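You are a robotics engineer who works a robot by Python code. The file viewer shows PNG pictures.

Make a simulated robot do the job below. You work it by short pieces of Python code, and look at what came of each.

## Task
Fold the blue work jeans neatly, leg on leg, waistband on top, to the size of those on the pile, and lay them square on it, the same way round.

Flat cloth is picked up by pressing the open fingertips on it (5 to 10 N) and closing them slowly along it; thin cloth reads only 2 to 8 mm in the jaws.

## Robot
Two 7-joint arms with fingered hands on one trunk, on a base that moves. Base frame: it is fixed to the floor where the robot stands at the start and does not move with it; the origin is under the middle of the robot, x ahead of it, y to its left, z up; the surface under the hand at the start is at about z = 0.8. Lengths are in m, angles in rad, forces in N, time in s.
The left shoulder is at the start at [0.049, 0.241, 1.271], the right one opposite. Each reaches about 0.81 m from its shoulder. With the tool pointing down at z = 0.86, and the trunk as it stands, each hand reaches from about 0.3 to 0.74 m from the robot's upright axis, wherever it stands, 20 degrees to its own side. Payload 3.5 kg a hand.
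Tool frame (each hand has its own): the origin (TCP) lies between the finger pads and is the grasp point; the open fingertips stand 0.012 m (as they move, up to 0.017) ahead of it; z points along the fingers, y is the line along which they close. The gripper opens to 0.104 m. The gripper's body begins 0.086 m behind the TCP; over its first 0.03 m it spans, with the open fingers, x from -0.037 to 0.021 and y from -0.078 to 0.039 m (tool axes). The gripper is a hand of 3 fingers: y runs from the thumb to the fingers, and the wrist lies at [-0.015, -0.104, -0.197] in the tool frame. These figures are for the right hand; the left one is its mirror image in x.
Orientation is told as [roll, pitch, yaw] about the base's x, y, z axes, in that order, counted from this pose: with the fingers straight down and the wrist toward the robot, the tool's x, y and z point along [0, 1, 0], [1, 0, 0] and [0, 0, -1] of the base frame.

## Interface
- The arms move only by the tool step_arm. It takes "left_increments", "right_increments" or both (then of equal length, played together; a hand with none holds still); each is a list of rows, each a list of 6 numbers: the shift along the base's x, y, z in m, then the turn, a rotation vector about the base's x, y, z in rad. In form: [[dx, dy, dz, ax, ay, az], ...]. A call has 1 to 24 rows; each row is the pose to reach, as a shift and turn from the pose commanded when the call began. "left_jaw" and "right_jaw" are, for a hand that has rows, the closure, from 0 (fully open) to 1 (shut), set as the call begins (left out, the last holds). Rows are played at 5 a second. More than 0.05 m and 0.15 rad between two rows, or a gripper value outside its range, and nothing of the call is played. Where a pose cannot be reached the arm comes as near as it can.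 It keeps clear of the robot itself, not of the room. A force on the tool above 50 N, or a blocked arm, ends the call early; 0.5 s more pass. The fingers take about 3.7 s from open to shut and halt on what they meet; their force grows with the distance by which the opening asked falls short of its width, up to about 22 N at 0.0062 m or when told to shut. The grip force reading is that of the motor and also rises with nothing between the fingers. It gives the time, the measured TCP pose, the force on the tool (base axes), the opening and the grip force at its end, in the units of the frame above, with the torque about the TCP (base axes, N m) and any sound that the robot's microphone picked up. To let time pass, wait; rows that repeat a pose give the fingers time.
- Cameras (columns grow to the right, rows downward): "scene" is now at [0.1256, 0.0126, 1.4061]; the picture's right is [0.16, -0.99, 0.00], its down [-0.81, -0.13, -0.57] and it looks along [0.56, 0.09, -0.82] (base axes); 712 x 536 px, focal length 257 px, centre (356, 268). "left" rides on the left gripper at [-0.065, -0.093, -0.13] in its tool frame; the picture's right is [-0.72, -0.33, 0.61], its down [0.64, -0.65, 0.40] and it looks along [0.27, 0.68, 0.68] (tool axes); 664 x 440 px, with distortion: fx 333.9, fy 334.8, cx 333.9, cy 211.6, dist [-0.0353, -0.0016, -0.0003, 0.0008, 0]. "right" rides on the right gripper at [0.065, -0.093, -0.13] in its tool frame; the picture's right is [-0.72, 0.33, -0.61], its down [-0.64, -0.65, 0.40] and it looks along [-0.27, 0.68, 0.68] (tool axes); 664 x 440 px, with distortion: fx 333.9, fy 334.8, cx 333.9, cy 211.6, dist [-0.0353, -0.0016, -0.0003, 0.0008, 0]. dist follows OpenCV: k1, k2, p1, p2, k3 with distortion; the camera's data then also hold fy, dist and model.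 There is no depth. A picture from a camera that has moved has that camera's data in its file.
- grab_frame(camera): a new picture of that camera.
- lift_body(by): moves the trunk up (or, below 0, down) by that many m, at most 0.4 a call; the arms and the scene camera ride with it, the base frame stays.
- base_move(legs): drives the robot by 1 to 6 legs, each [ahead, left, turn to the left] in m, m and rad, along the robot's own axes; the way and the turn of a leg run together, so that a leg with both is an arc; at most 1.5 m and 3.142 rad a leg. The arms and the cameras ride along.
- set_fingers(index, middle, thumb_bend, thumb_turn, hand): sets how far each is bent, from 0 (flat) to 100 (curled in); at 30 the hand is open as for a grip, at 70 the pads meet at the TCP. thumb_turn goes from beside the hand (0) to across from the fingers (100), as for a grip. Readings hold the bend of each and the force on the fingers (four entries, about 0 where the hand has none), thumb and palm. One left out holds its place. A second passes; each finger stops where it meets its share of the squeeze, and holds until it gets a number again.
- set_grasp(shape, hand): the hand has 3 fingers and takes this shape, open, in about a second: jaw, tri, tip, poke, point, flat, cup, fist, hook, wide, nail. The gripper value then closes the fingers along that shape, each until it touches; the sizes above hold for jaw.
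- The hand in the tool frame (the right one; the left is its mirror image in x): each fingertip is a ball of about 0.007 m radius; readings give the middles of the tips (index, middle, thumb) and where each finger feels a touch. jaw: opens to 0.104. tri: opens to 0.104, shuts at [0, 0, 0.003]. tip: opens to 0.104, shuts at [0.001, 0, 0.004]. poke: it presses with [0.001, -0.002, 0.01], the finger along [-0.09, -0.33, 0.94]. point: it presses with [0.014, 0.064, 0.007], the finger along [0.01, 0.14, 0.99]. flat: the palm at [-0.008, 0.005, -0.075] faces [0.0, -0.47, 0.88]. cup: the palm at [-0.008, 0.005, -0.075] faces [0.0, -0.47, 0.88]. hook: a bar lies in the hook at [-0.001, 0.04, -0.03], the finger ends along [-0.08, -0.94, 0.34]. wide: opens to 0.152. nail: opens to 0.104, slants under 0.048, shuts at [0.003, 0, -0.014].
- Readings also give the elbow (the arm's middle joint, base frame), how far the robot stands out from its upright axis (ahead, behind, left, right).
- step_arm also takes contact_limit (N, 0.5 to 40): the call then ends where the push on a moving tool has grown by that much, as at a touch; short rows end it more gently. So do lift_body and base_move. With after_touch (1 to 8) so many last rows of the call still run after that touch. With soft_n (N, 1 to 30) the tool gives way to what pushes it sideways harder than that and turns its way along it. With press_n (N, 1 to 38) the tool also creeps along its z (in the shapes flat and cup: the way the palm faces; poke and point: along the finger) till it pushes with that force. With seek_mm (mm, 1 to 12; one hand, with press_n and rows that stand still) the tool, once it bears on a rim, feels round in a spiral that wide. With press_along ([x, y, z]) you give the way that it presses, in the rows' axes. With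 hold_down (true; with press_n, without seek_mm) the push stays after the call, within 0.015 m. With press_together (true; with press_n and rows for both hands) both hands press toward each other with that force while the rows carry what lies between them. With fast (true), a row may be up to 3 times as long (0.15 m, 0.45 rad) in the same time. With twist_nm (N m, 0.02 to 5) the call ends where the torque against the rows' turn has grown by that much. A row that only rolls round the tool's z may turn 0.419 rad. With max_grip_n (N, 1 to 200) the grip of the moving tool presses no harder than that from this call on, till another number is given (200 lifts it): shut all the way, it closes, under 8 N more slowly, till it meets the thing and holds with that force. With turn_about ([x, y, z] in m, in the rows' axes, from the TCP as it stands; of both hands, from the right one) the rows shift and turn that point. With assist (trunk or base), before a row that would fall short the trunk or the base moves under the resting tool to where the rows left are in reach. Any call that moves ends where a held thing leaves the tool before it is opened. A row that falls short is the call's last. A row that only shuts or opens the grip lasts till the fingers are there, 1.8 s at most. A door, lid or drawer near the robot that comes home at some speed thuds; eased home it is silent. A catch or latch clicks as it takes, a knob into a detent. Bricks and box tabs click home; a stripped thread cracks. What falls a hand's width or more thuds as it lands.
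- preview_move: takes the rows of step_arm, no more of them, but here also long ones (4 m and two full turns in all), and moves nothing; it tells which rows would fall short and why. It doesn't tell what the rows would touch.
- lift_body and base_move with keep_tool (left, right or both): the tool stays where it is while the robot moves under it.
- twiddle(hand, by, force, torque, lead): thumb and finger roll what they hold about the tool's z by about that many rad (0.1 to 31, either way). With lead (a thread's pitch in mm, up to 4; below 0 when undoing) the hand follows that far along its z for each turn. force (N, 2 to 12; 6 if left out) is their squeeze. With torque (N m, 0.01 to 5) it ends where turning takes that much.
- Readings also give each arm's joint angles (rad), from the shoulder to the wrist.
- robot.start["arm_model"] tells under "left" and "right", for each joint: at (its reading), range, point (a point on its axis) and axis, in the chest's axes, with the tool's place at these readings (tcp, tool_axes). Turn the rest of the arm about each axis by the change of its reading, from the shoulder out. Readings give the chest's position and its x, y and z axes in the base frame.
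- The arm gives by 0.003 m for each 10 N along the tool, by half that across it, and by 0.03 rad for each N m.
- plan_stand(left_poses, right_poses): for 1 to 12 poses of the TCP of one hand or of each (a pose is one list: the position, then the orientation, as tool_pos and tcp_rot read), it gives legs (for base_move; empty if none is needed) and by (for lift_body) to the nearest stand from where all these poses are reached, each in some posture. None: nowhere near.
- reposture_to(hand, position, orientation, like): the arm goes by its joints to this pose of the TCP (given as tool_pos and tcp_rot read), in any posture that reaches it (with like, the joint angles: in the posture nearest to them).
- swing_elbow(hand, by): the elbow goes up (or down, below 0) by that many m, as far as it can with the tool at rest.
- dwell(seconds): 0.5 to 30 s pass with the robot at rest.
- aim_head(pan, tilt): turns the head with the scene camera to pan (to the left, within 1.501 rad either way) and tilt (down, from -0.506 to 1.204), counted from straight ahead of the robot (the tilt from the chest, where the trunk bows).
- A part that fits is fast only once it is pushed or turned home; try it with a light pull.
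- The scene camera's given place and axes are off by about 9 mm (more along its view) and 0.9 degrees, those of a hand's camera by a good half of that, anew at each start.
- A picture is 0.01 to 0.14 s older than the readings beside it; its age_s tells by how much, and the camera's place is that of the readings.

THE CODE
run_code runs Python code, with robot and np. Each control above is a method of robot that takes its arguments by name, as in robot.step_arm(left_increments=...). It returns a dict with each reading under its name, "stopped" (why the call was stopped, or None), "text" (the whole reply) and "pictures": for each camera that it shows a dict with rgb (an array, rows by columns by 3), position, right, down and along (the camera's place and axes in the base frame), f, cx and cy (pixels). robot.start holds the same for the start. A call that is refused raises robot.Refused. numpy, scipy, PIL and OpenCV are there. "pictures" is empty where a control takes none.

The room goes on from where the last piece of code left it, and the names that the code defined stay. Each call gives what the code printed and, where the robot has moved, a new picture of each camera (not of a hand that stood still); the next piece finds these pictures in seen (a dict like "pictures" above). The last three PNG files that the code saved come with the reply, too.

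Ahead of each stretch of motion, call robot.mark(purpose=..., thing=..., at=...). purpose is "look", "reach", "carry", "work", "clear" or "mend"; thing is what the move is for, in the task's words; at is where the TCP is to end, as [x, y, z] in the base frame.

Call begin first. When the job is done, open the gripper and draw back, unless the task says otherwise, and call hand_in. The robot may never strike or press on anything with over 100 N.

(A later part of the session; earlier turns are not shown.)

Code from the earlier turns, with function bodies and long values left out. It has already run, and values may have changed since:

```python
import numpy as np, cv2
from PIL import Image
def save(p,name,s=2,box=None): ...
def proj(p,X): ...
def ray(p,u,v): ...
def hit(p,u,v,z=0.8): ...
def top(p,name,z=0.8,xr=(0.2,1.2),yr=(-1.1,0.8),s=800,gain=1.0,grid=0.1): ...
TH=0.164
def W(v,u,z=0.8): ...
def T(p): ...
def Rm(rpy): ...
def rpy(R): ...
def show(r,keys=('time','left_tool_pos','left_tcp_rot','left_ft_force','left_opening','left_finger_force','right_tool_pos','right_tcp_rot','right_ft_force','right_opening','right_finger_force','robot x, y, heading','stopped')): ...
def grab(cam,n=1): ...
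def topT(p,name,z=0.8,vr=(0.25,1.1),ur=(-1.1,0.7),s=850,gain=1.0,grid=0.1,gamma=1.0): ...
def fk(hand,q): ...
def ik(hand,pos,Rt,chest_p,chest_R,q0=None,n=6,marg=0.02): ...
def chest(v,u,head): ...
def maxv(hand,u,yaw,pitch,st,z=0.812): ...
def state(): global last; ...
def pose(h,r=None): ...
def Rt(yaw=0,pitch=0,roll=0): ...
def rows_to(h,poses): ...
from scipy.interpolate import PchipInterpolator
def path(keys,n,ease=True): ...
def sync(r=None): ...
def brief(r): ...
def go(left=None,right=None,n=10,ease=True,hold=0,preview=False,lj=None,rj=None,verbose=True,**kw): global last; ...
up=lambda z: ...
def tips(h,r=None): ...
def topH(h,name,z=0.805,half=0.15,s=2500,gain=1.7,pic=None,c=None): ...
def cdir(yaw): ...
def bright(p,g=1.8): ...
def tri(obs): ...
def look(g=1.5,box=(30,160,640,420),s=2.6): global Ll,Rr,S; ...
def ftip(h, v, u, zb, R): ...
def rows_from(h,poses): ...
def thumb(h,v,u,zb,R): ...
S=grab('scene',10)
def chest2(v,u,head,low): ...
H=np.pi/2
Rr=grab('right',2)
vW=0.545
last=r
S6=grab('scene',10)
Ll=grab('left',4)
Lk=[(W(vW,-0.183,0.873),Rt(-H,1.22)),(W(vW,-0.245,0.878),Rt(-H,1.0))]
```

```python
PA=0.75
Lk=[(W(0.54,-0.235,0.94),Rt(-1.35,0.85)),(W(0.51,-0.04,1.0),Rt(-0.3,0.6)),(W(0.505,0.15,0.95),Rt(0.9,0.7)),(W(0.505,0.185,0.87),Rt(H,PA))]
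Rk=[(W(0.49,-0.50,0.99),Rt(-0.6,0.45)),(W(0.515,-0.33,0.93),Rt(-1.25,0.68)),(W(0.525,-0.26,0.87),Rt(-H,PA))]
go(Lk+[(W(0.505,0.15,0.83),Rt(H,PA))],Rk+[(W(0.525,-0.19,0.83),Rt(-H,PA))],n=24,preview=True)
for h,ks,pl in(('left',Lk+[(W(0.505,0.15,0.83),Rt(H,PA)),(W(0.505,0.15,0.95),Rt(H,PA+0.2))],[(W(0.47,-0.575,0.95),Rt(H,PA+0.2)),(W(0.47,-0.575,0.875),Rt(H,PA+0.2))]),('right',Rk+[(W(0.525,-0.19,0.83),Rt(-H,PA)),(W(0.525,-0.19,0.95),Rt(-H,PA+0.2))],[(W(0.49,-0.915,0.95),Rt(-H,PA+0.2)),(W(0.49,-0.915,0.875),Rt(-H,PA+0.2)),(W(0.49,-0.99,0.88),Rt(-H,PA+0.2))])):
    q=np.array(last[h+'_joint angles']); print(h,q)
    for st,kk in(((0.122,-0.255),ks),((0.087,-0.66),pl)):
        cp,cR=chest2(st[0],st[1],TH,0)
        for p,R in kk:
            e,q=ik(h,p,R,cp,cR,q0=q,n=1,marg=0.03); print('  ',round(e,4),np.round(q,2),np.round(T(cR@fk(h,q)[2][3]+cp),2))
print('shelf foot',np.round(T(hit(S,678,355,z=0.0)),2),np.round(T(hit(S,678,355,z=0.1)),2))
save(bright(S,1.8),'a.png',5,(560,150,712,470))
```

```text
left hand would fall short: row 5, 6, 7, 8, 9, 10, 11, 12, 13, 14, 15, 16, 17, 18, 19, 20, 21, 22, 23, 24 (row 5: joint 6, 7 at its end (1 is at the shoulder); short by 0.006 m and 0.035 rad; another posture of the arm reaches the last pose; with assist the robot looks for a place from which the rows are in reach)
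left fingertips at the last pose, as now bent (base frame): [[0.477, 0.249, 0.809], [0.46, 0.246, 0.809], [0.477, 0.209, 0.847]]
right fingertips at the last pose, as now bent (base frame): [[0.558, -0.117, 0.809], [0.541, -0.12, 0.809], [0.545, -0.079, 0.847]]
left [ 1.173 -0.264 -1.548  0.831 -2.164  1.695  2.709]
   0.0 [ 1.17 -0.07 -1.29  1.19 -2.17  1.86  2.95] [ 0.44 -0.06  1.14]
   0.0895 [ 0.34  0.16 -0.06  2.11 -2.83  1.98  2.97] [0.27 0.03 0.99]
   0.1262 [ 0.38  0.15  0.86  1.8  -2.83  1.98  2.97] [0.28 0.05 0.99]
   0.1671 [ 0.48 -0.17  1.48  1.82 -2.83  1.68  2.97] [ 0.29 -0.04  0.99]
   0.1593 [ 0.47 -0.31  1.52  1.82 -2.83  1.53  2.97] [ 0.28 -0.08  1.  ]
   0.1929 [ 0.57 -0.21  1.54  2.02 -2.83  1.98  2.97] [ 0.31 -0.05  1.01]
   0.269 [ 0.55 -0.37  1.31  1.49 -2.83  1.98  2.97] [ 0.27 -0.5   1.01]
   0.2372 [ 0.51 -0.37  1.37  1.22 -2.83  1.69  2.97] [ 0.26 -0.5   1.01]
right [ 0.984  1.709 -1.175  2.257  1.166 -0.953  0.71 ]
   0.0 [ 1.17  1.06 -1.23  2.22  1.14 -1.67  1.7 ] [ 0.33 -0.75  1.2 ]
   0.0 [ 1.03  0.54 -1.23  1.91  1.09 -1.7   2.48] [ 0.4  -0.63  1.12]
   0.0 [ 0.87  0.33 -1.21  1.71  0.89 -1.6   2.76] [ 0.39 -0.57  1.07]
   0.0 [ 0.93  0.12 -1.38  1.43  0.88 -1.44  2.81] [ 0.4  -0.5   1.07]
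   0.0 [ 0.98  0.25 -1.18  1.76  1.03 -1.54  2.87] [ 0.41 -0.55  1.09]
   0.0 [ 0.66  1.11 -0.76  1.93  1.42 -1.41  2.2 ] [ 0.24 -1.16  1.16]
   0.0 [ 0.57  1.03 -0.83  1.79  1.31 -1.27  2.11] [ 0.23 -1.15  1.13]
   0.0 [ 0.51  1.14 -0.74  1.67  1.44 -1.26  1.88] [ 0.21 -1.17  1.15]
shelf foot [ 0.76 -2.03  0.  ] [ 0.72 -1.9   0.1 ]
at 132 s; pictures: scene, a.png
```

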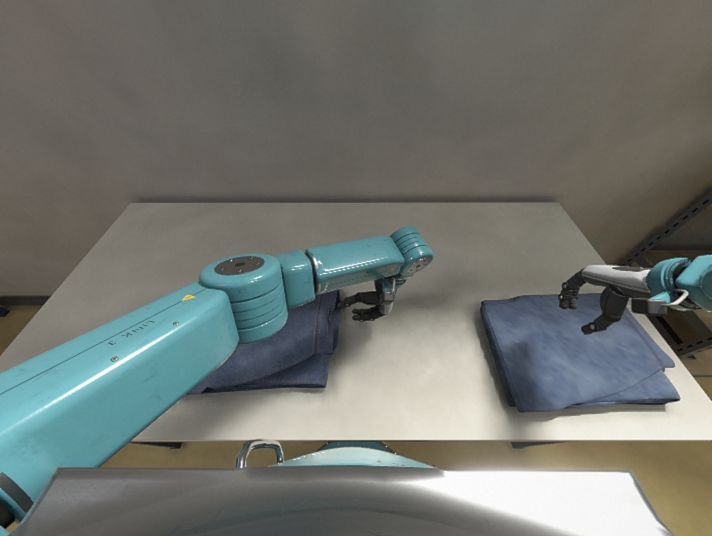

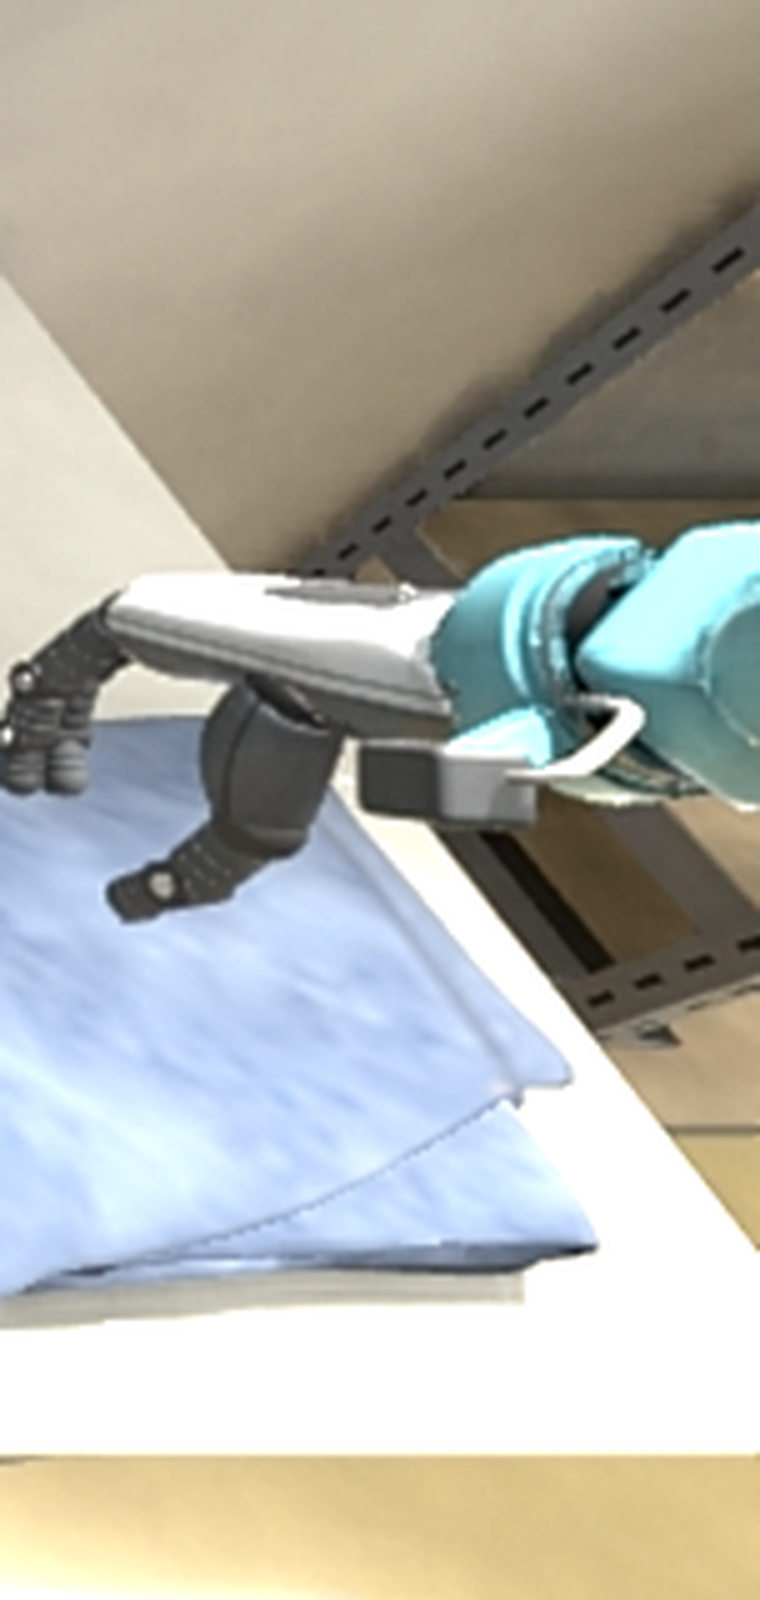

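```python
p,R=pose('right')
def onplane(u,v,x):
    d=R.T@ray(Rr,u,v); o=R.T@(Rr['position']-p); return np.round(o+d*(x-o[0])/d[0],4)
for nm,uv,x in(('tip',(329,232),0.006),('DIP',(341,199),0.013),('PIP',(375,165),0.014),('MCP',(436,137),0.016),('thumb IP',(301,331),0.009),('thumb tip',(287,322),0.003)): print(nm,onplane(*uv,x))
print(last['right_fingertips'])
save(bright(Rr,1.6),'a.png',4,(260,100,480,400))
def prof(n,k=0.2):
    t=np.arange(1,n+1)/n; return (1-k)*t+k*(3*t**2-2*t**3)
def custom(h,pts,angs,n,k=0.2):
    t=prof(n,k); P_=np.array([pose(h)[0]]+pts); d=np.r_[0,np.cumsum(np.linalg.norm(np.diff(P_,axis=0),axis=1))]; d/=d[-1]
    Pp=PchipInterpolator(d,P_)(np.clip(t,0,1)); (y0,p0),(y1,p1)=angs
    return [(Pp[i],Rt(y0+(y1-y0)*t[i],p0+(p1-p0)*t[i])) for i in range(n)]
Lp=custom('left',[W(0.54,-0.235,0.93),W(0.52,-0.03,0.985),W(0.508,0.17,0.94),W(0.505,0.20,0.875)],((-H,1.0),(-3*H,PA)),24)
Rp_=custom('right',[W(0.495,-0.48,0.985),W(0.52,-0.31,0.93),W(0.525,-0.27,0.875)],((0,0.197),(-H,PA)),24,k=0.6)
print(robot.preview_move(left_increments=rows_from('left',Lp),right_increments=rows_from('right',Rp_))['text'])
q=np.array(last['left_joint angles'])
for st,kk in(((0.122,-0.255),Lp[3::4]+[(W(0.505,0.15,0.83),Rt(H,PA)),(W(0.505,0.15,0.95),Rt(H,PA+0.2))]),((0.087,-0.66),[(W(0.47,-0.575,0.95),Rt(H,PA+0.2)),(W(0.47,-0.575,0.875),Rt(H,PA+0.2)),(W(0.47,-0.5,0.875),Rt(H,PA+0.2))])):
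    cp,cR=chest2(st[0],st[1],TH,0)
    for p_,R_ in kk:
        e,q=ik('left',p_,R_,cp,cR,q0=q,n=1,marg=0.03); print('  ',round(e,4),np.round(q,2),np.round(T(cR@fk('left',q)[2][3]+cp),2))
```

```text
tip [0.006  0.034  0.0124]
DIP [0.013  0.0503 0.0011]
PIP [ 0.014   0.0622 -0.0251]
MCP [ 0.016   0.0385 -0.0728]
thumb IP [ 0.009  -0.0385 -0.0134]
thumb tip [ 0.003  -0.0243  0.0178]
[[0.0063, 0.0273, 0.0043], [-0.0113, 0.0271, 0.004], [-0.0003, -0.0282, 0.0027]]
left hand would fall short: row 24 (row 24: joint 5, 6, 7 at its end (1 is at the shoulder); short by 0.005 m and 1.466 rad; another posture of the arm reaches the last pose; with assist the robot looks for a place from which the rows are in reach)
left fingertips at the last pose, as now bent (base frame): [[0.468, 0.298, 0.854], [0.452, 0.295, 0.854], [0.469, 0.258, 0.892]]
right fingertips at the last pose, as now bent (base frame): [[0.571, -0.196, 0.854], [0.554, -0.199, 0.854], [0.558, -0.158, 0.892]]
   0.0 [ 1.28 -0.01 -1.57  1.46 -2.12  1.81  2.56] [ 0.45 -0.05  1.16]
   0.0 [ 1.36  0.42 -1.6   2.04 -2.1   1.72  2.18] [0.45 0.08 1.19]
   0.0 [ 1.39  1.01 -1.6   2.35 -2.07  1.44  1.38] [0.35 0.23 1.22]
   0.0 [ 1.38  1.45 -1.62  2.22 -1.83  1.16  0.23] [0.23 0.28 1.25]
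   0.0 [ 1.33  1.52 -1.62  1.87 -1.6   1.12 -0.77] [0.21 0.29 1.26]
   0.0 [ 1.21  1.37 -1.66  1.54 -1.53  1.03 -1.44] [0.25 0.28 1.23]
   0.0 [ 1.15  1.27 -1.71  1.58 -1.63  0.92 -1.26] [0.27 0.27 1.21]
   0.0 [ 1.25  1.46 -1.53  1.67 -1.33  1.17 -1.46] [0.23 0.28 1.25]
   0.0 [ 1.24  0.81 -1.51  2.07 -1.84  1.2  -0.33] [ 0.35 -0.22  1.18]
   0.0 [ 1.11  0.77 -1.59  1.93 -1.96  1.07 -0.39] [ 0.34 -0.23  1.15]
   0.0 [ 1.09  0.97 -1.55  1.95 -1.87  1.02 -0.6 ] [ 0.3  -0.19  1.17]
at 132 s; pictures: scene, a.png
```

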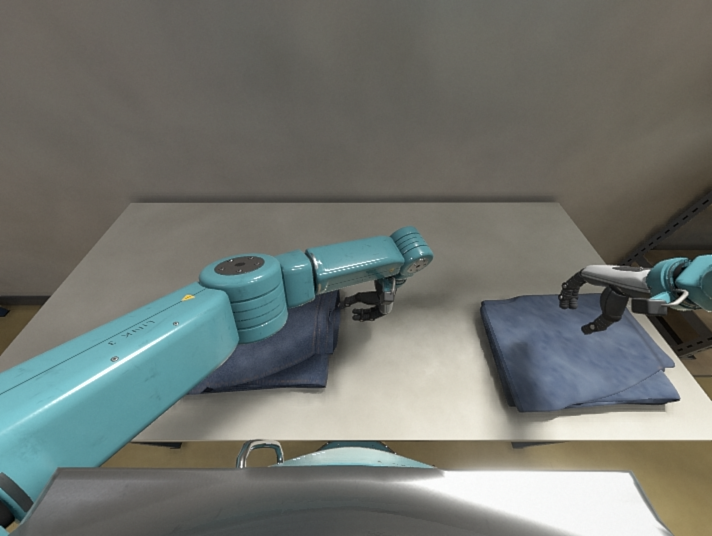

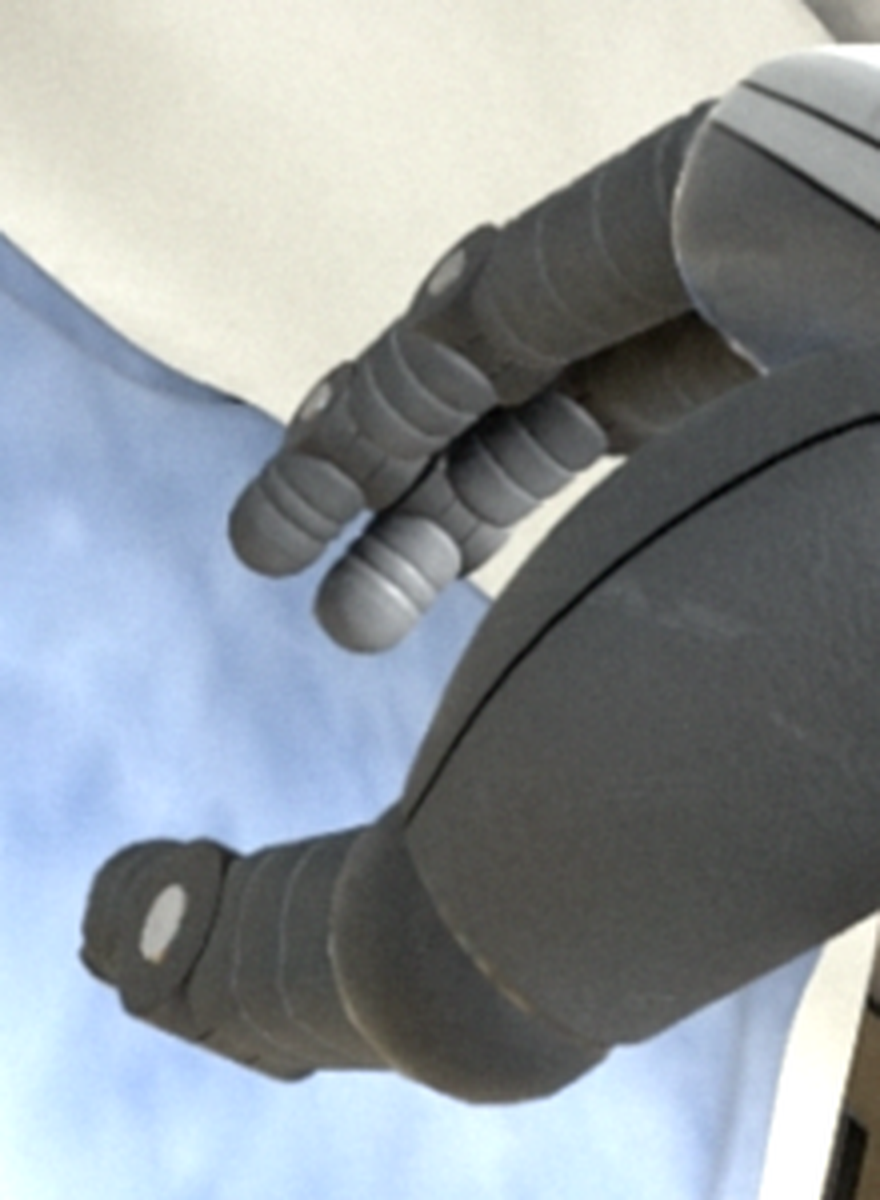

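```python
PA=0.6
Lp=custom('left',[W(0.54,-0.235,0.93),W(0.52,-0.03,0.985),W(0.508,0.17,0.945),W(0.505,0.195,0.885)],((-H,1.0),(-3*H+0.2,PA)),24)
Rp_=custom('right',[W(0.495,-0.48,0.985),W(0.52,-0.31,0.93),W(0.525,-0.265,0.875)],((0,0.197),(-H,PA)),24,k=0.6)
pv=robot.preview_move(left_increments=rows_from('left',Lp),right_increments=rows_from('right',Rp_))['text']; print(pv)
if pv.startswith('every'):
    robot.mark(purpose='reach',thing='folded blue work jeans',at=list(Rp_[-1][0]))
    r=robot.step_arm(left_increments=rows_from('left',Lp),right_increments=rows_from('right',Rp_),left_jaw=0.33,right_jaw=0.33); last=r; brief(r)
    print(r['left_joint angles'],r['right_joint angles'],r['left_fingertips'],r['right_fingertips'])
    look(box=(60,200,672,460))
    topT(S,'c.png',gain=1.5,z=0.822,s=2000,ur=(-0.35,0.3),vr=(0.3,0.75),grid=0.05)
```

```text
every row is in reach
left fingertips at the last pose, as now bent (base frame): [[0.465, 0.296, 0.866], [0.449, 0.29, 0.866], [0.475, 0.252, 0.898]]
right fingertips at the last pose, as now bent (base frame): [[0.57, -0.194, 0.856], [0.554, -0.197, 0.856], [0.557, -0.151, 0.888]]
t 137.6 stopped None
  left vuz [0.5042 0.1955 0.885 ] rot [0.007 0.602 1.771] F [1.2, 0.2, -0.5] open 0.0691 grip 0.0 [0.1, 0.1, 0.0, 0.0, 0.1, 0.0] elb [0.245 0.277 1.237]
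  right vuz [ 0.5249 -0.2654  0.8749] rot [ 0.002  0.595 -1.571] F [-0.7, -0.7, 1.1] open 0.067 grip 0.0 [0.1, 0.0, 0.0, 0.0, 0.1, 0.1] elb [ 0.417 -0.554  1.103]
[1.281, 1.391, -1.693, 1.709, -1.754, 1.127, -1.004] [1.042, 0.286, -1.4, 1.667, 0.976, -1.651, 2.892] [[-0.0056, 0.0424, 0.0042], [0.011, 0.0426, 0.004], [-0.0004, -0.0429, 0.0028]] [[0.0058, 0.042, 0.0034], [-0.0108, 0.0414, 0.0035], [-0.0001, -0.0427, 0.0034]]
at 138 s; pictures: scene, right, left, a.png, b.png, c.png
```

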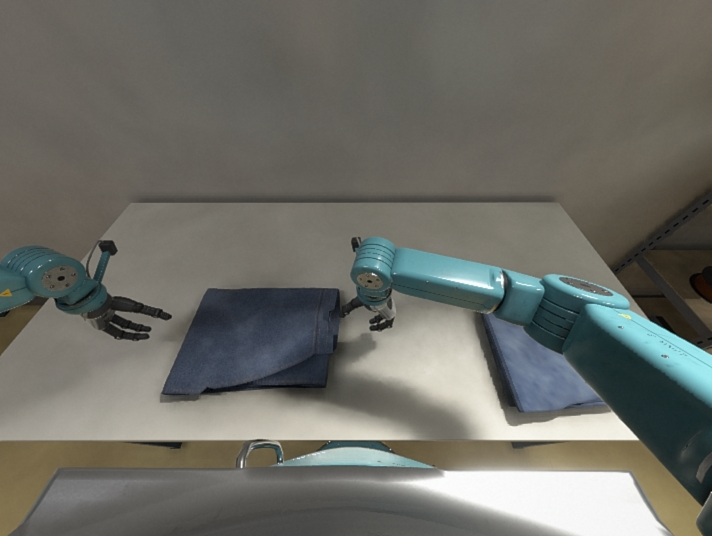

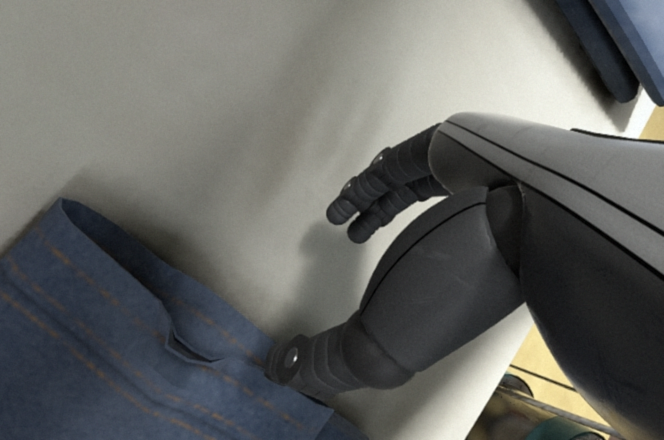

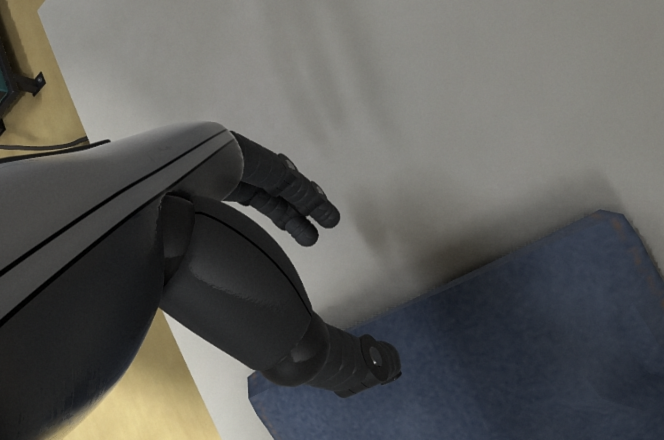

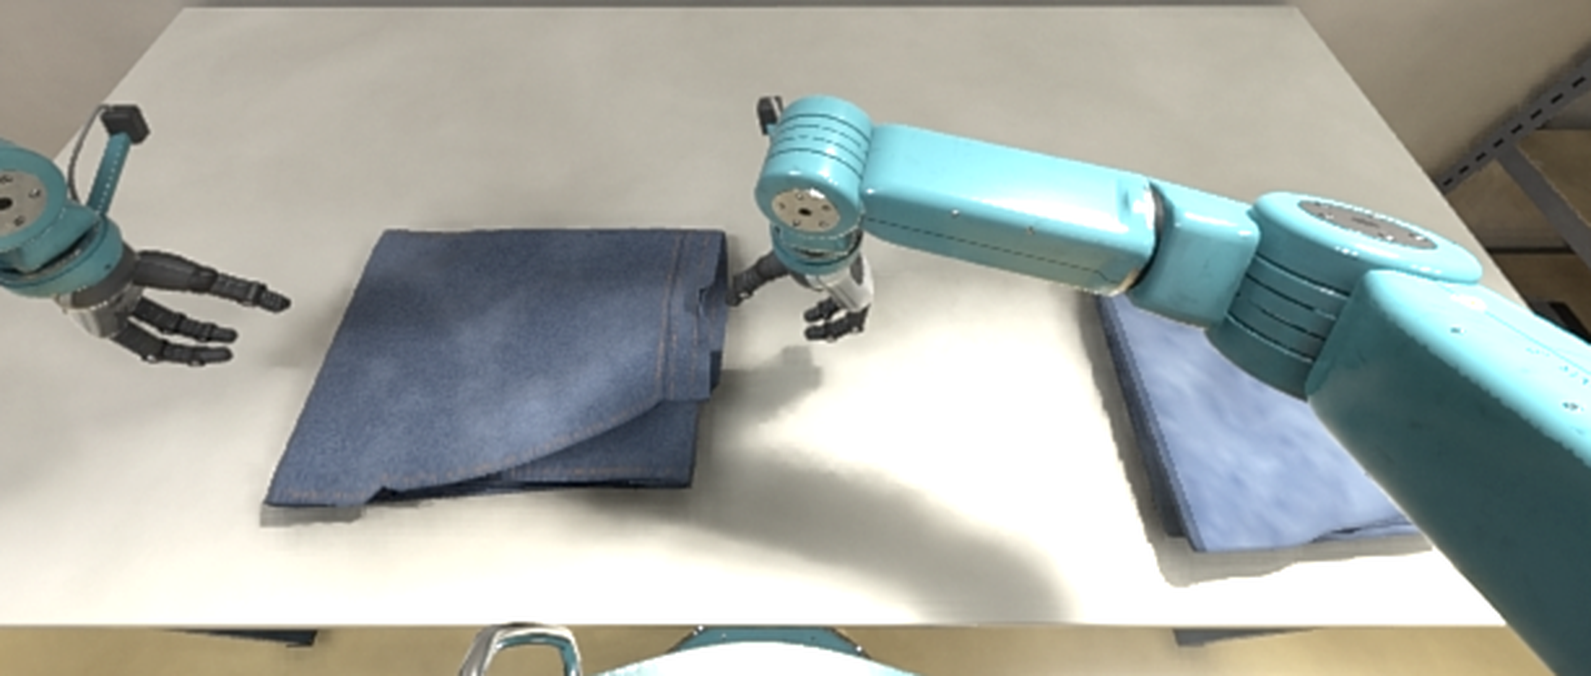

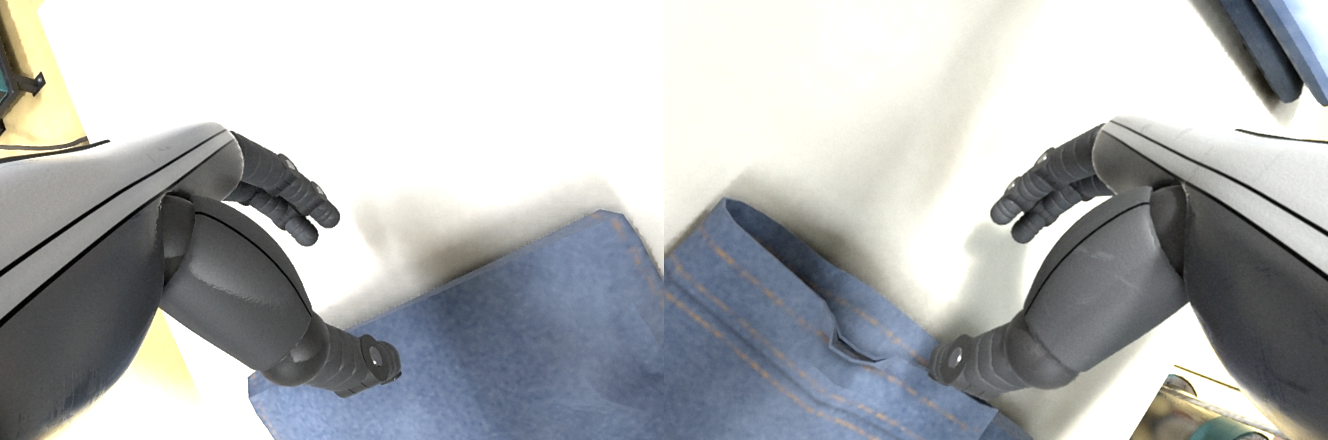

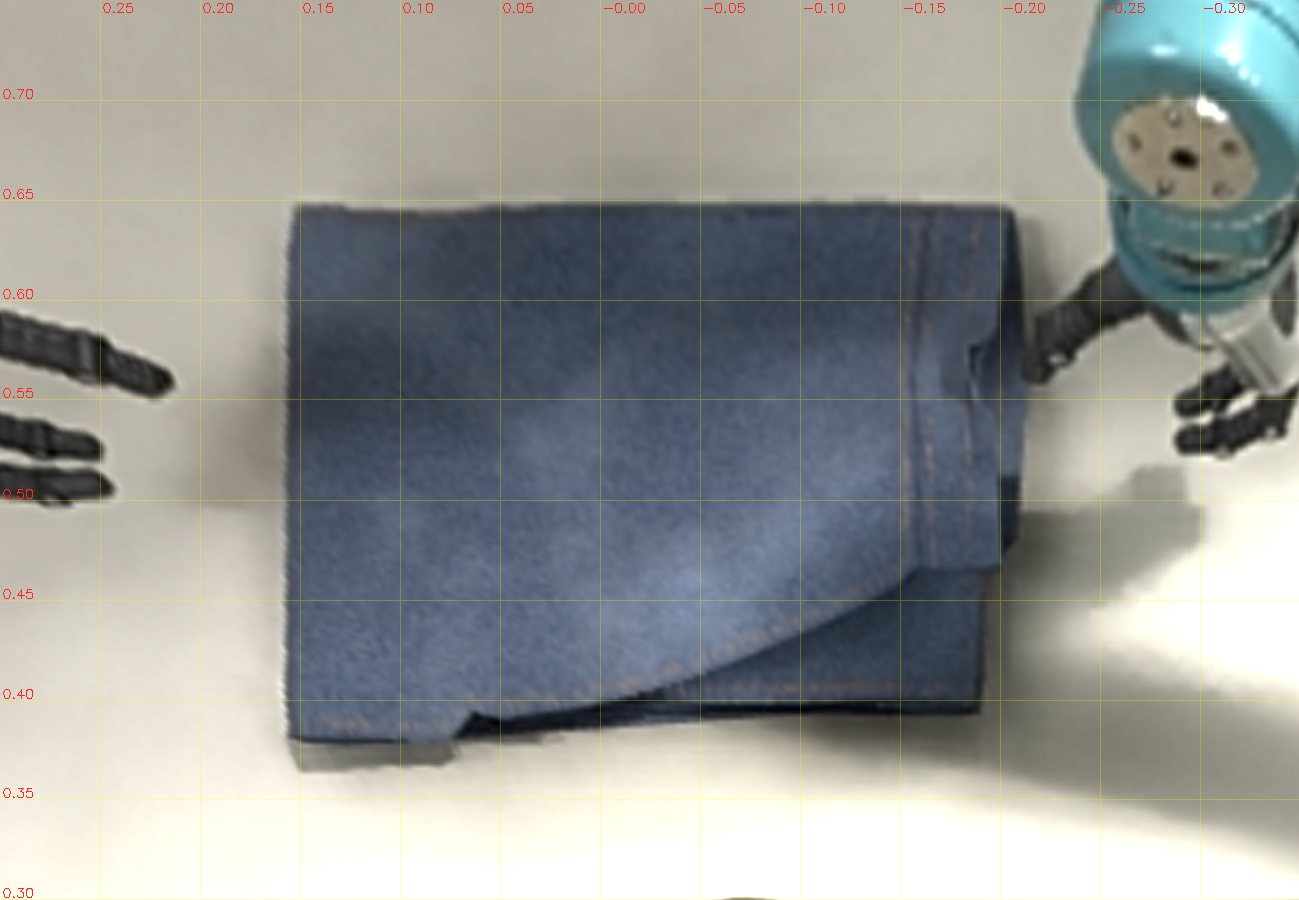

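```python
S7=S
FT={'left':np.array([0.0027,0.0425,0.0041]),'right':np.array([-0.0025,0.0417,0.0035])}
RL=Rt(H,PA); RR=Rt(-H,PA)
Lk=[ftip('left',0.508,0.19,0.82,Rt(H+0.06,PA)),ftip('left',0.51,0.172,0.8015,RL)]
Rk=[ftip('right',0.522,-0.255,0.815,RR),ftip('right',0.522,-0.232,0.8015,RR)]
go(Lk+[ftip('left',0.51,0.125,0.801,RL)],Rk+[ftip('right',0.522,-0.165,0.801,RR)],n=12,preview=True)
robot.mark(purpose='reach',thing='folded blue work jeans',at=list(Rk[-1][0]))
r=go(Lk,Rk,n=8)
for h in('left','right'): print(np.round([T(t) for t in tips(h)],4),r[h+'_joint angles'])
look(box=(60,200,672,460))
a=topH('left','c.png',z=0.815,pic=Ll,gain=2.2,s=3000,half=0.12); b=topH('right','c.png',z=0.815,pic=Rr,gain=1.7,s=3000,half=0.12)
Image.fromarray(np.hstack([a[:715,:715],b[:715,:715]])).save('c.png')
```

```text
every row is in reach
left fingertips at the last pose, as now bent (base frame): [[0.492, 0.208, 0.808], [0.475, 0.205, 0.808], [0.497, 0.138, 0.857]]
right fingertips at the last pose, as now bent (base frame): [[0.55, -0.075, 0.807], [0.533, -0.078, 0.807], [0.533, -0.008, 0.856]]
t 139.8 stopped None
  left vuz [0.5133 0.1388 0.8359] rot [0.    0.595 1.571] F [1.9, 0.5, -1.0] open 0.0691 grip 0.1 [0.0, 0.1, 0.0, 0.0, 0.0, 0.0] elb [0.286 0.259 1.213]
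  right vuz [ 0.5244 -0.1994  0.8351] rot [ 0.     0.604 -1.571] F [-0.3, -0.6, 1.9] open 0.067 grip 0.0 [0.0, 0.1, 0.0, 0.0, 0.1, 0.0] elb [ 0.412 -0.486  1.088]
[[0.5189 0.1715 0.8087]
 [0.5023 0.1718 0.8087]
 [0.5137 0.1017 0.8576]] [1.234, 1.222, -1.772, 1.684, -1.861, 1.031, -0.998]
[[ 0.5302 -0.232   0.8084]
 [ 0.5136 -0.2315  0.8087]
 [ 0.5243 -0.1623  0.8566]] [0.991, 0.063, -1.438, 1.386, 0.897, -1.564, 2.866]
at 140 s; pictures: scene, right, left, a.png, b.png, c.png
```

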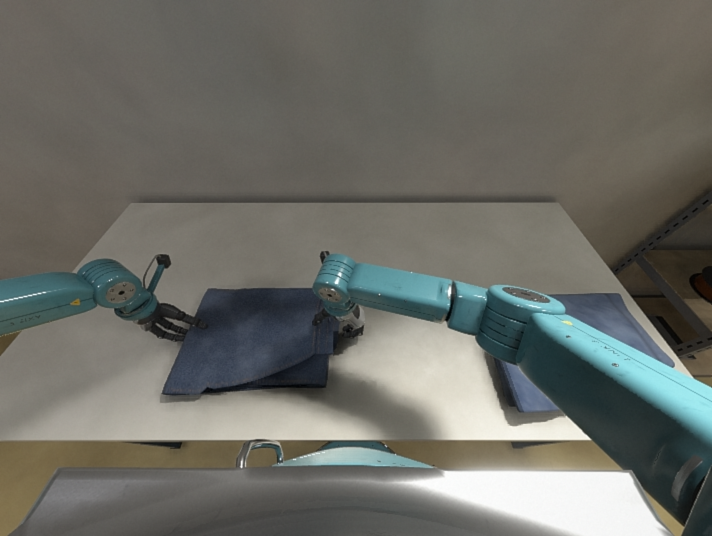

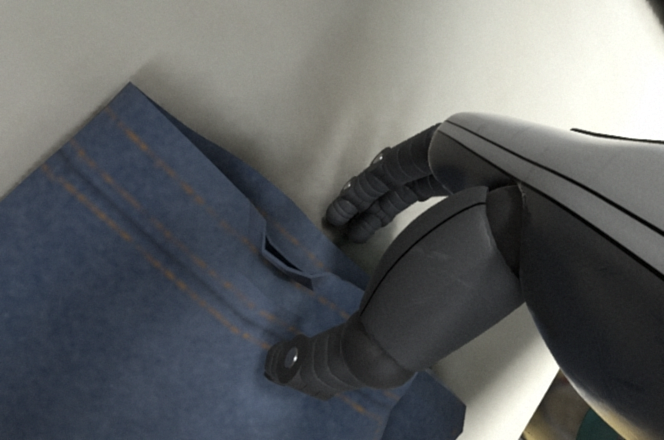

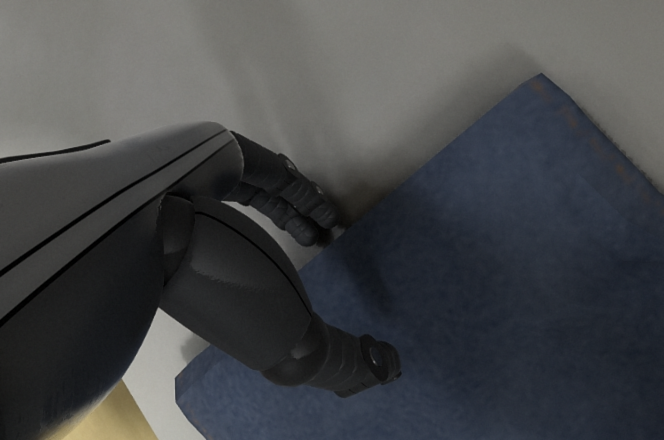

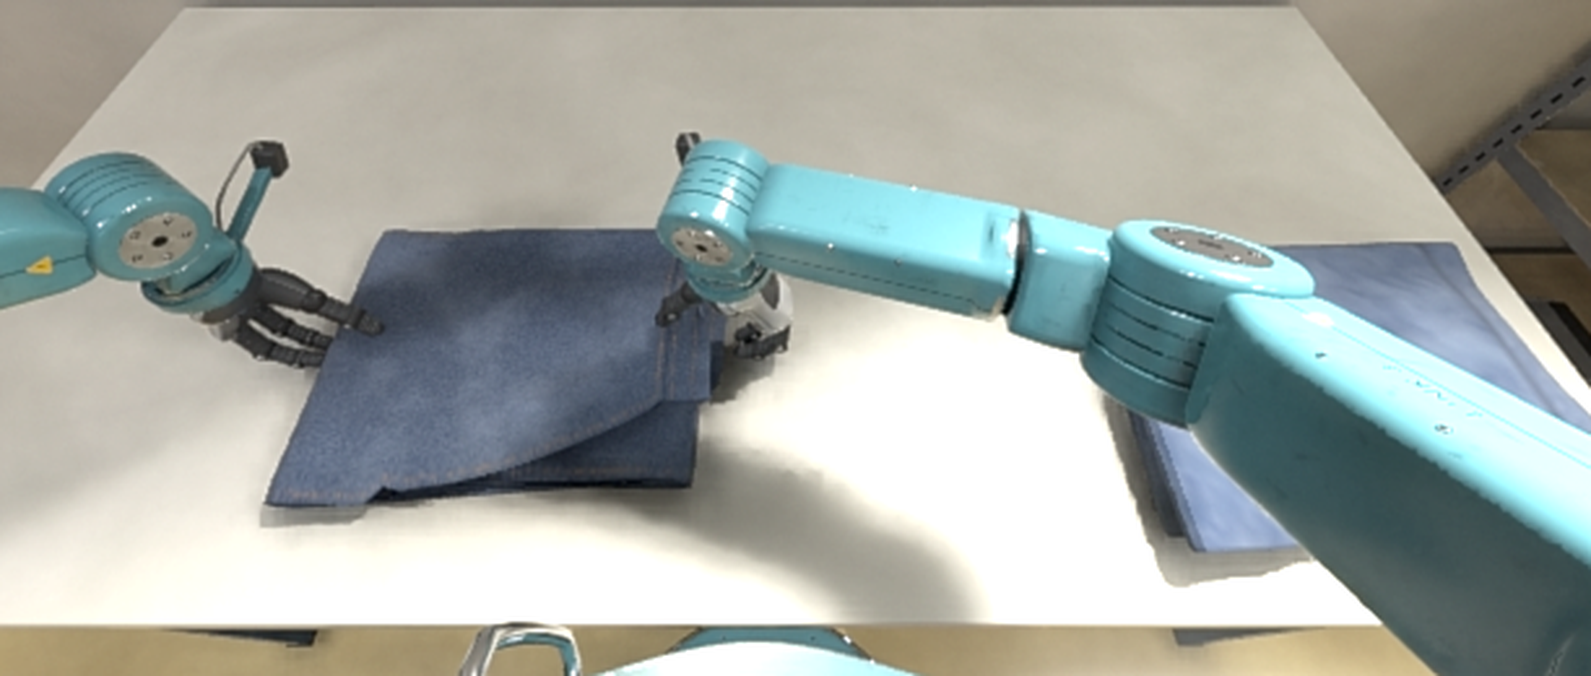

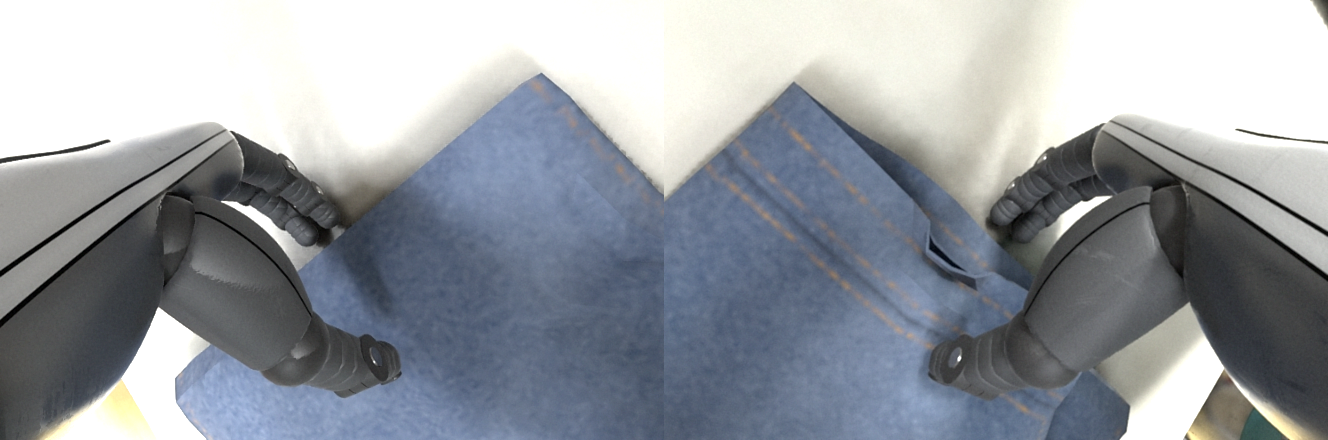

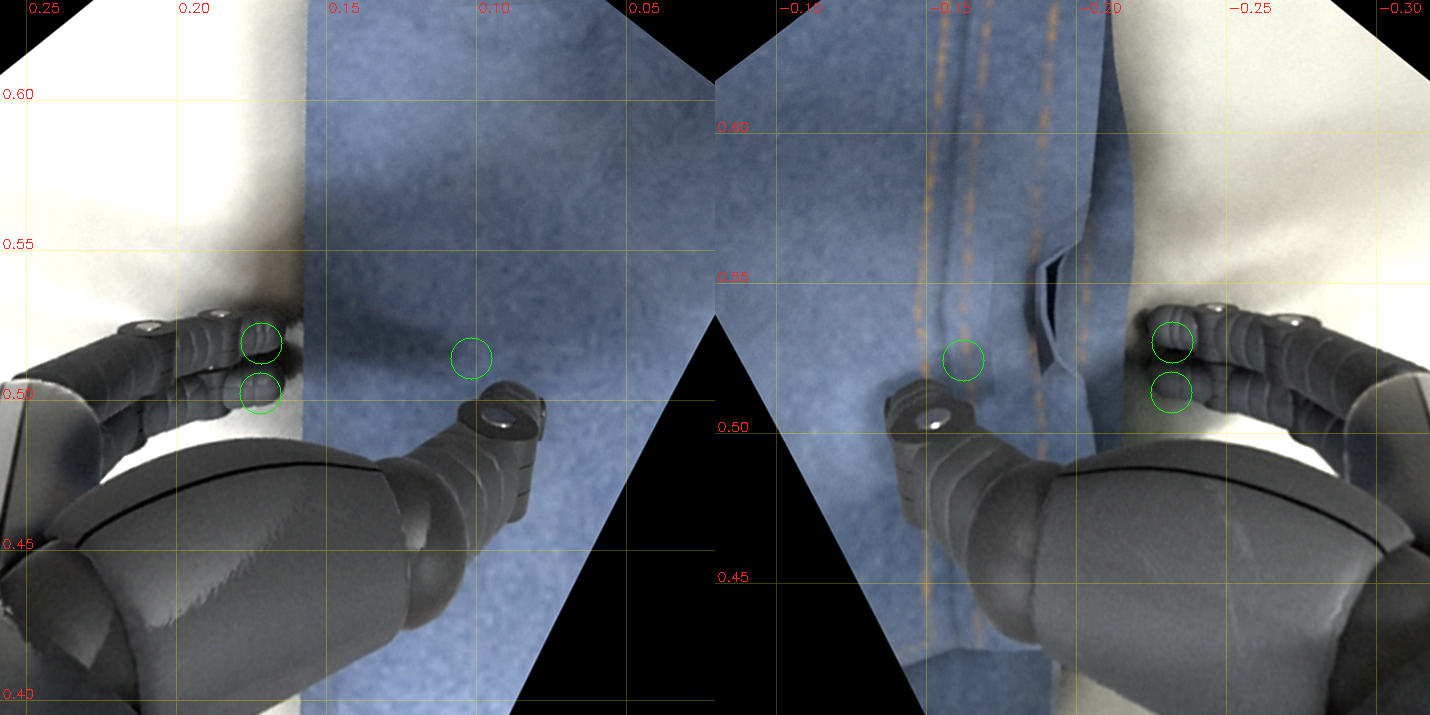

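```python
lu=[0.172,0.170,0.165,0.156,0.147,0.139,0.134]; ru=[-0.222,-0.211,-0.202,-0.193,-0.184,-0.176,-0.171]
Lp=[ftip('left',0.51,u,0.8005,RL) for u in lu]; Rp_=[ftip('right',0.522,u,0.8005,RR) for u in ru]
r=robot.step_arm(left_increments=rows_from('left',Lp),right_increments=rows_from('right',Rp_),contact_limit=10); last=r; brief(r)
for h in('left','right'): print(np.round([T(t) for t in tips(h)],4))
look(box=(120,230,420,420),s=5)
```

```text
t 142.8 stopped None
  left vuz [0.5124 0.1017 0.8351] rot [0.    0.6   1.571] F [1.7, 2.5, 0.5] open 0.0697 grip 0.0 [0.2, 0.0, 0.1, 0.0, 0.0, 0.0] elb [0.297 0.253 1.206]
  right vuz [ 0.5251 -0.1396  0.8351] rot [ 0.002  0.595 -1.571] F [-0.9, -3.2, 4.1] open 0.0695 grip 0.2 [2.4, 0.0, 0.0, 0.0, 0.0, 0.1] elb [ 0.406 -0.421  1.095]
[[0.518  0.1343 0.8077]
 [0.5014 0.1346 0.8077]
 [0.5128 0.0647 0.857 ]]
[[ 0.5309 -0.1725  0.8088]
 [ 0.5143 -0.1719  0.809 ]
 [ 0.525  -0.1023  0.8562]]
at 143 s; pictures: scene, right, left, a.png, b.png
```

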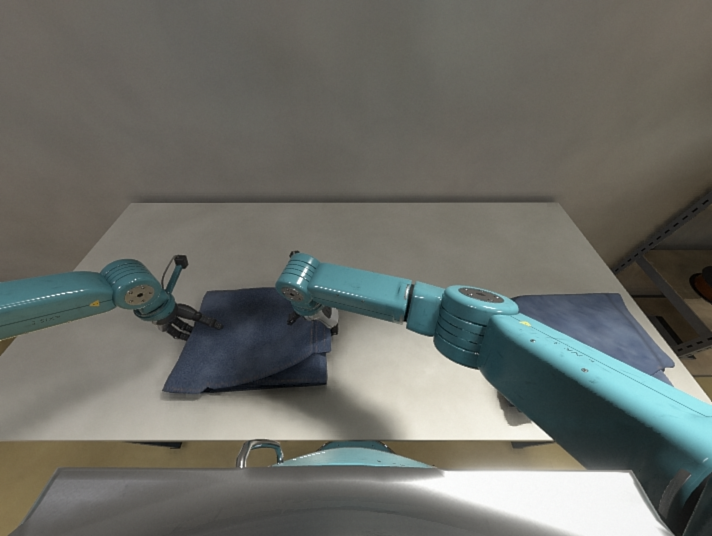

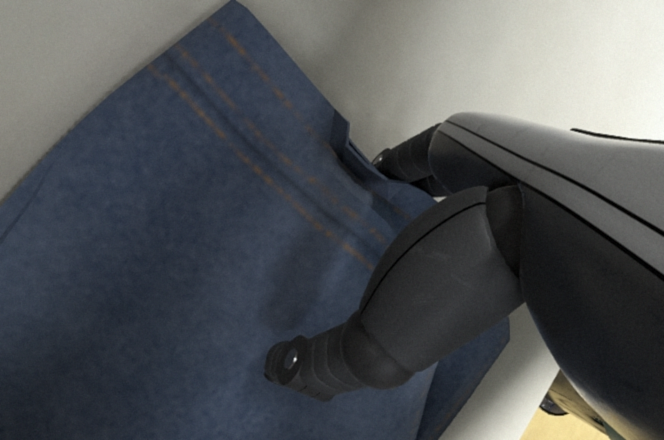

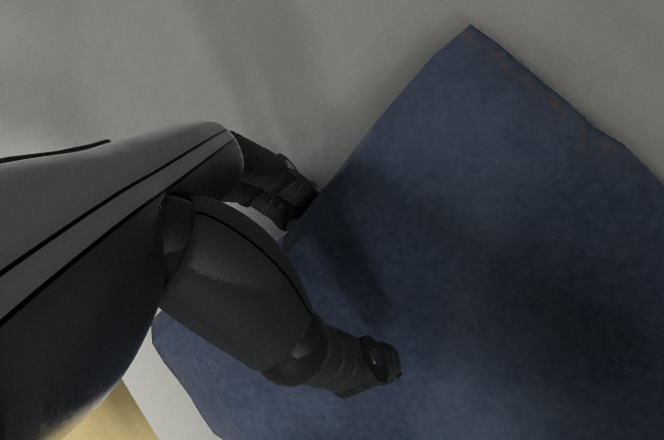

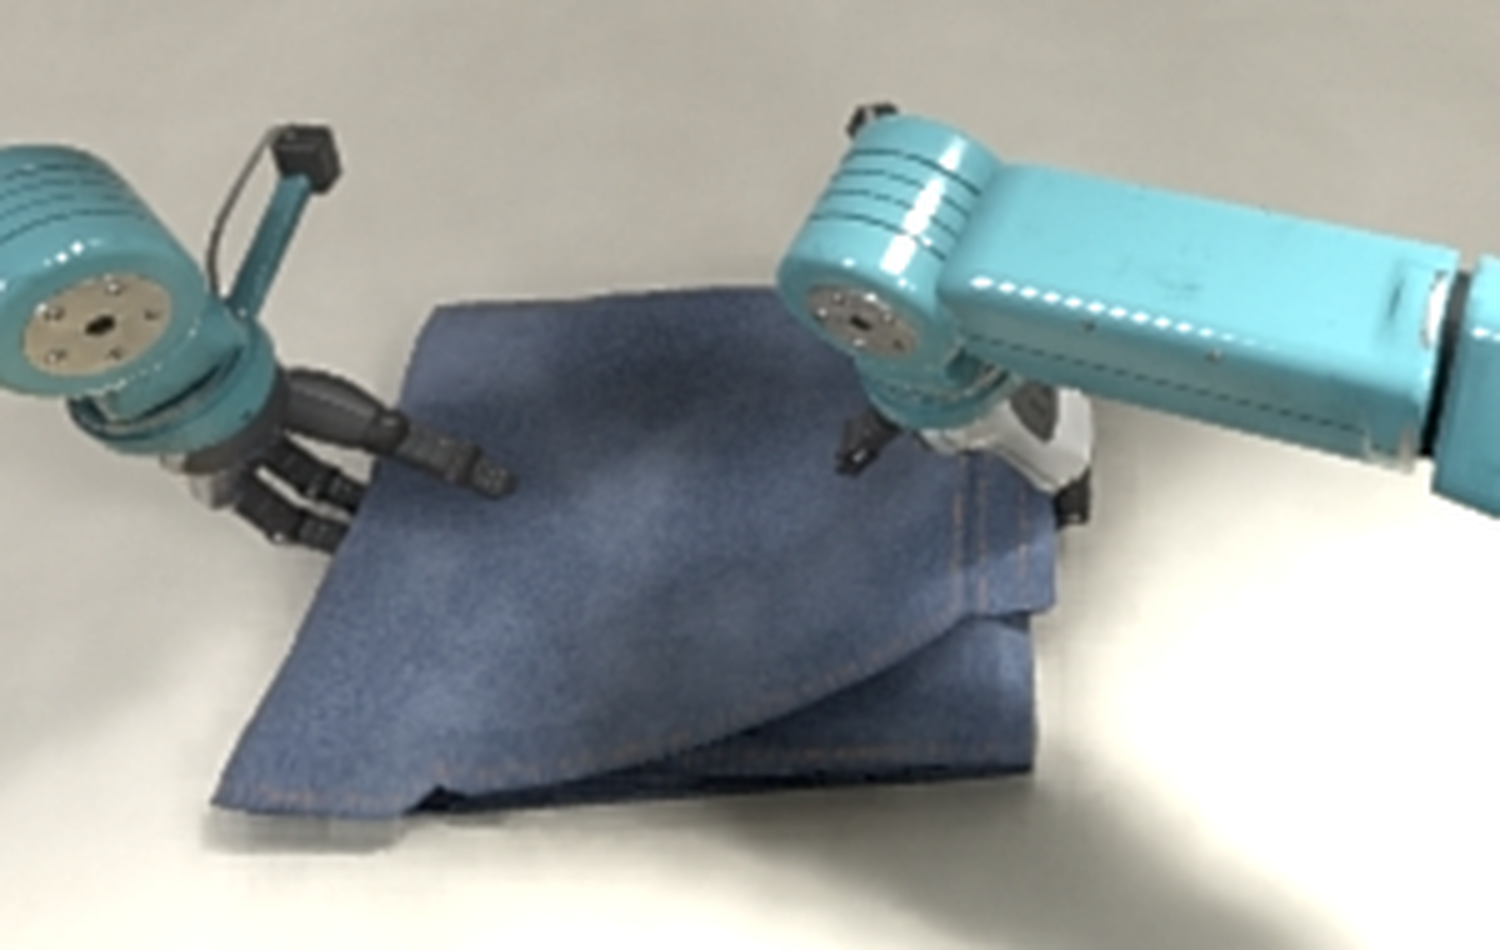

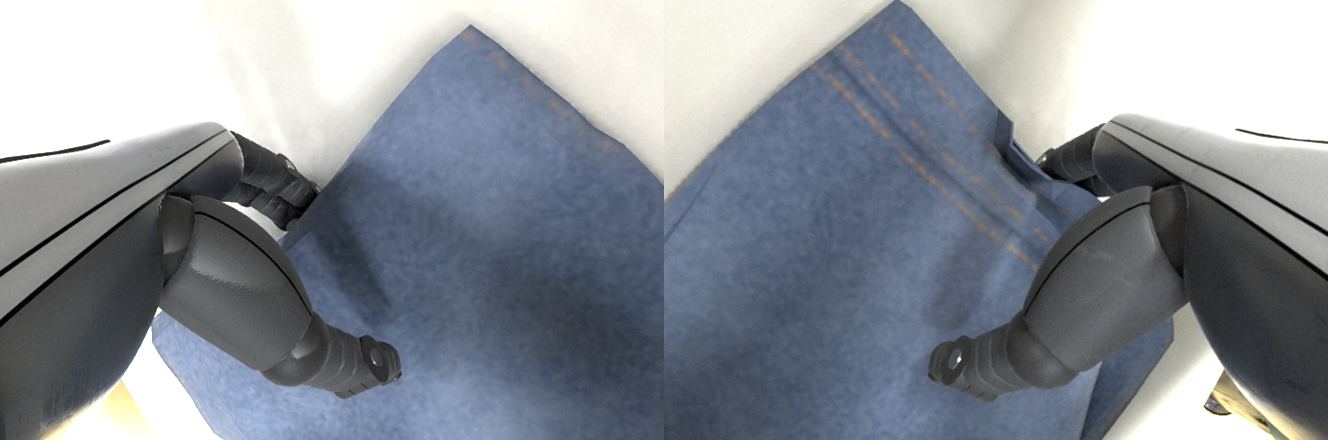

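```python
robot.mark(purpose='reach',thing='folded blue work jeans',at=list(W(0.525,-0.155,0.831)))
Lk=[(W(0.5124,0.108,0.835),Rt(H,0.68)),(W(0.5124,0.117,0.831),Rt(H,0.8))]
Rk=[(W(0.525,-0.146,0.835),Rt(-H,0.68)),(W(0.525,-0.155,0.831),Rt(-H,0.8))]
r=go(Lk,Rk,n=12,hold=3,ease=False,lj=1.0,rj=1.0)
for h in('left','right'): print(np.round([T(t) for t in tips(h)],4),r[h+'_joint angles'])
look(box=(120,230,420,420),s=5)
```

```text
t 146.3 stopped None
  left vuz [0.5129 0.116  0.8306] rot [-0.002  0.798  1.566] F [2.7, -1.5, -0.7] open 0.0002 grip 21.8 [0.0, 0.1, 0.1, 0.0, 0.0, 0.0] elb [0.282 0.259 1.205]
  right vuz [ 0.5243 -0.1532  0.8294] rot [-0.005  0.806 -1.573] F [-1.2, 2.2, 2.2] open 0.0086 grip 22.2 [0.1, 0.1, 0.0, 0.0, 0.0, 0.0] elb [ 0.402 -0.479  1.075]
[[0.5191 0.1147 0.826 ]
 [0.5016 0.1159 0.8253]
 [0.5123 0.1006 0.8411]] [1.162, 1.223, -1.719, 1.602, -1.616, 0.913, -1.218]
[[ 0.5314 -0.1534  0.8256]
 [ 0.5134 -0.1541  0.8247]
 [ 0.5245 -0.1372  0.8428]] [0.935, 0.04, -1.396, 1.335, 0.901, -1.368, 2.812]
at 149 s; pictures: scene, right, left, a.png, b.png
```

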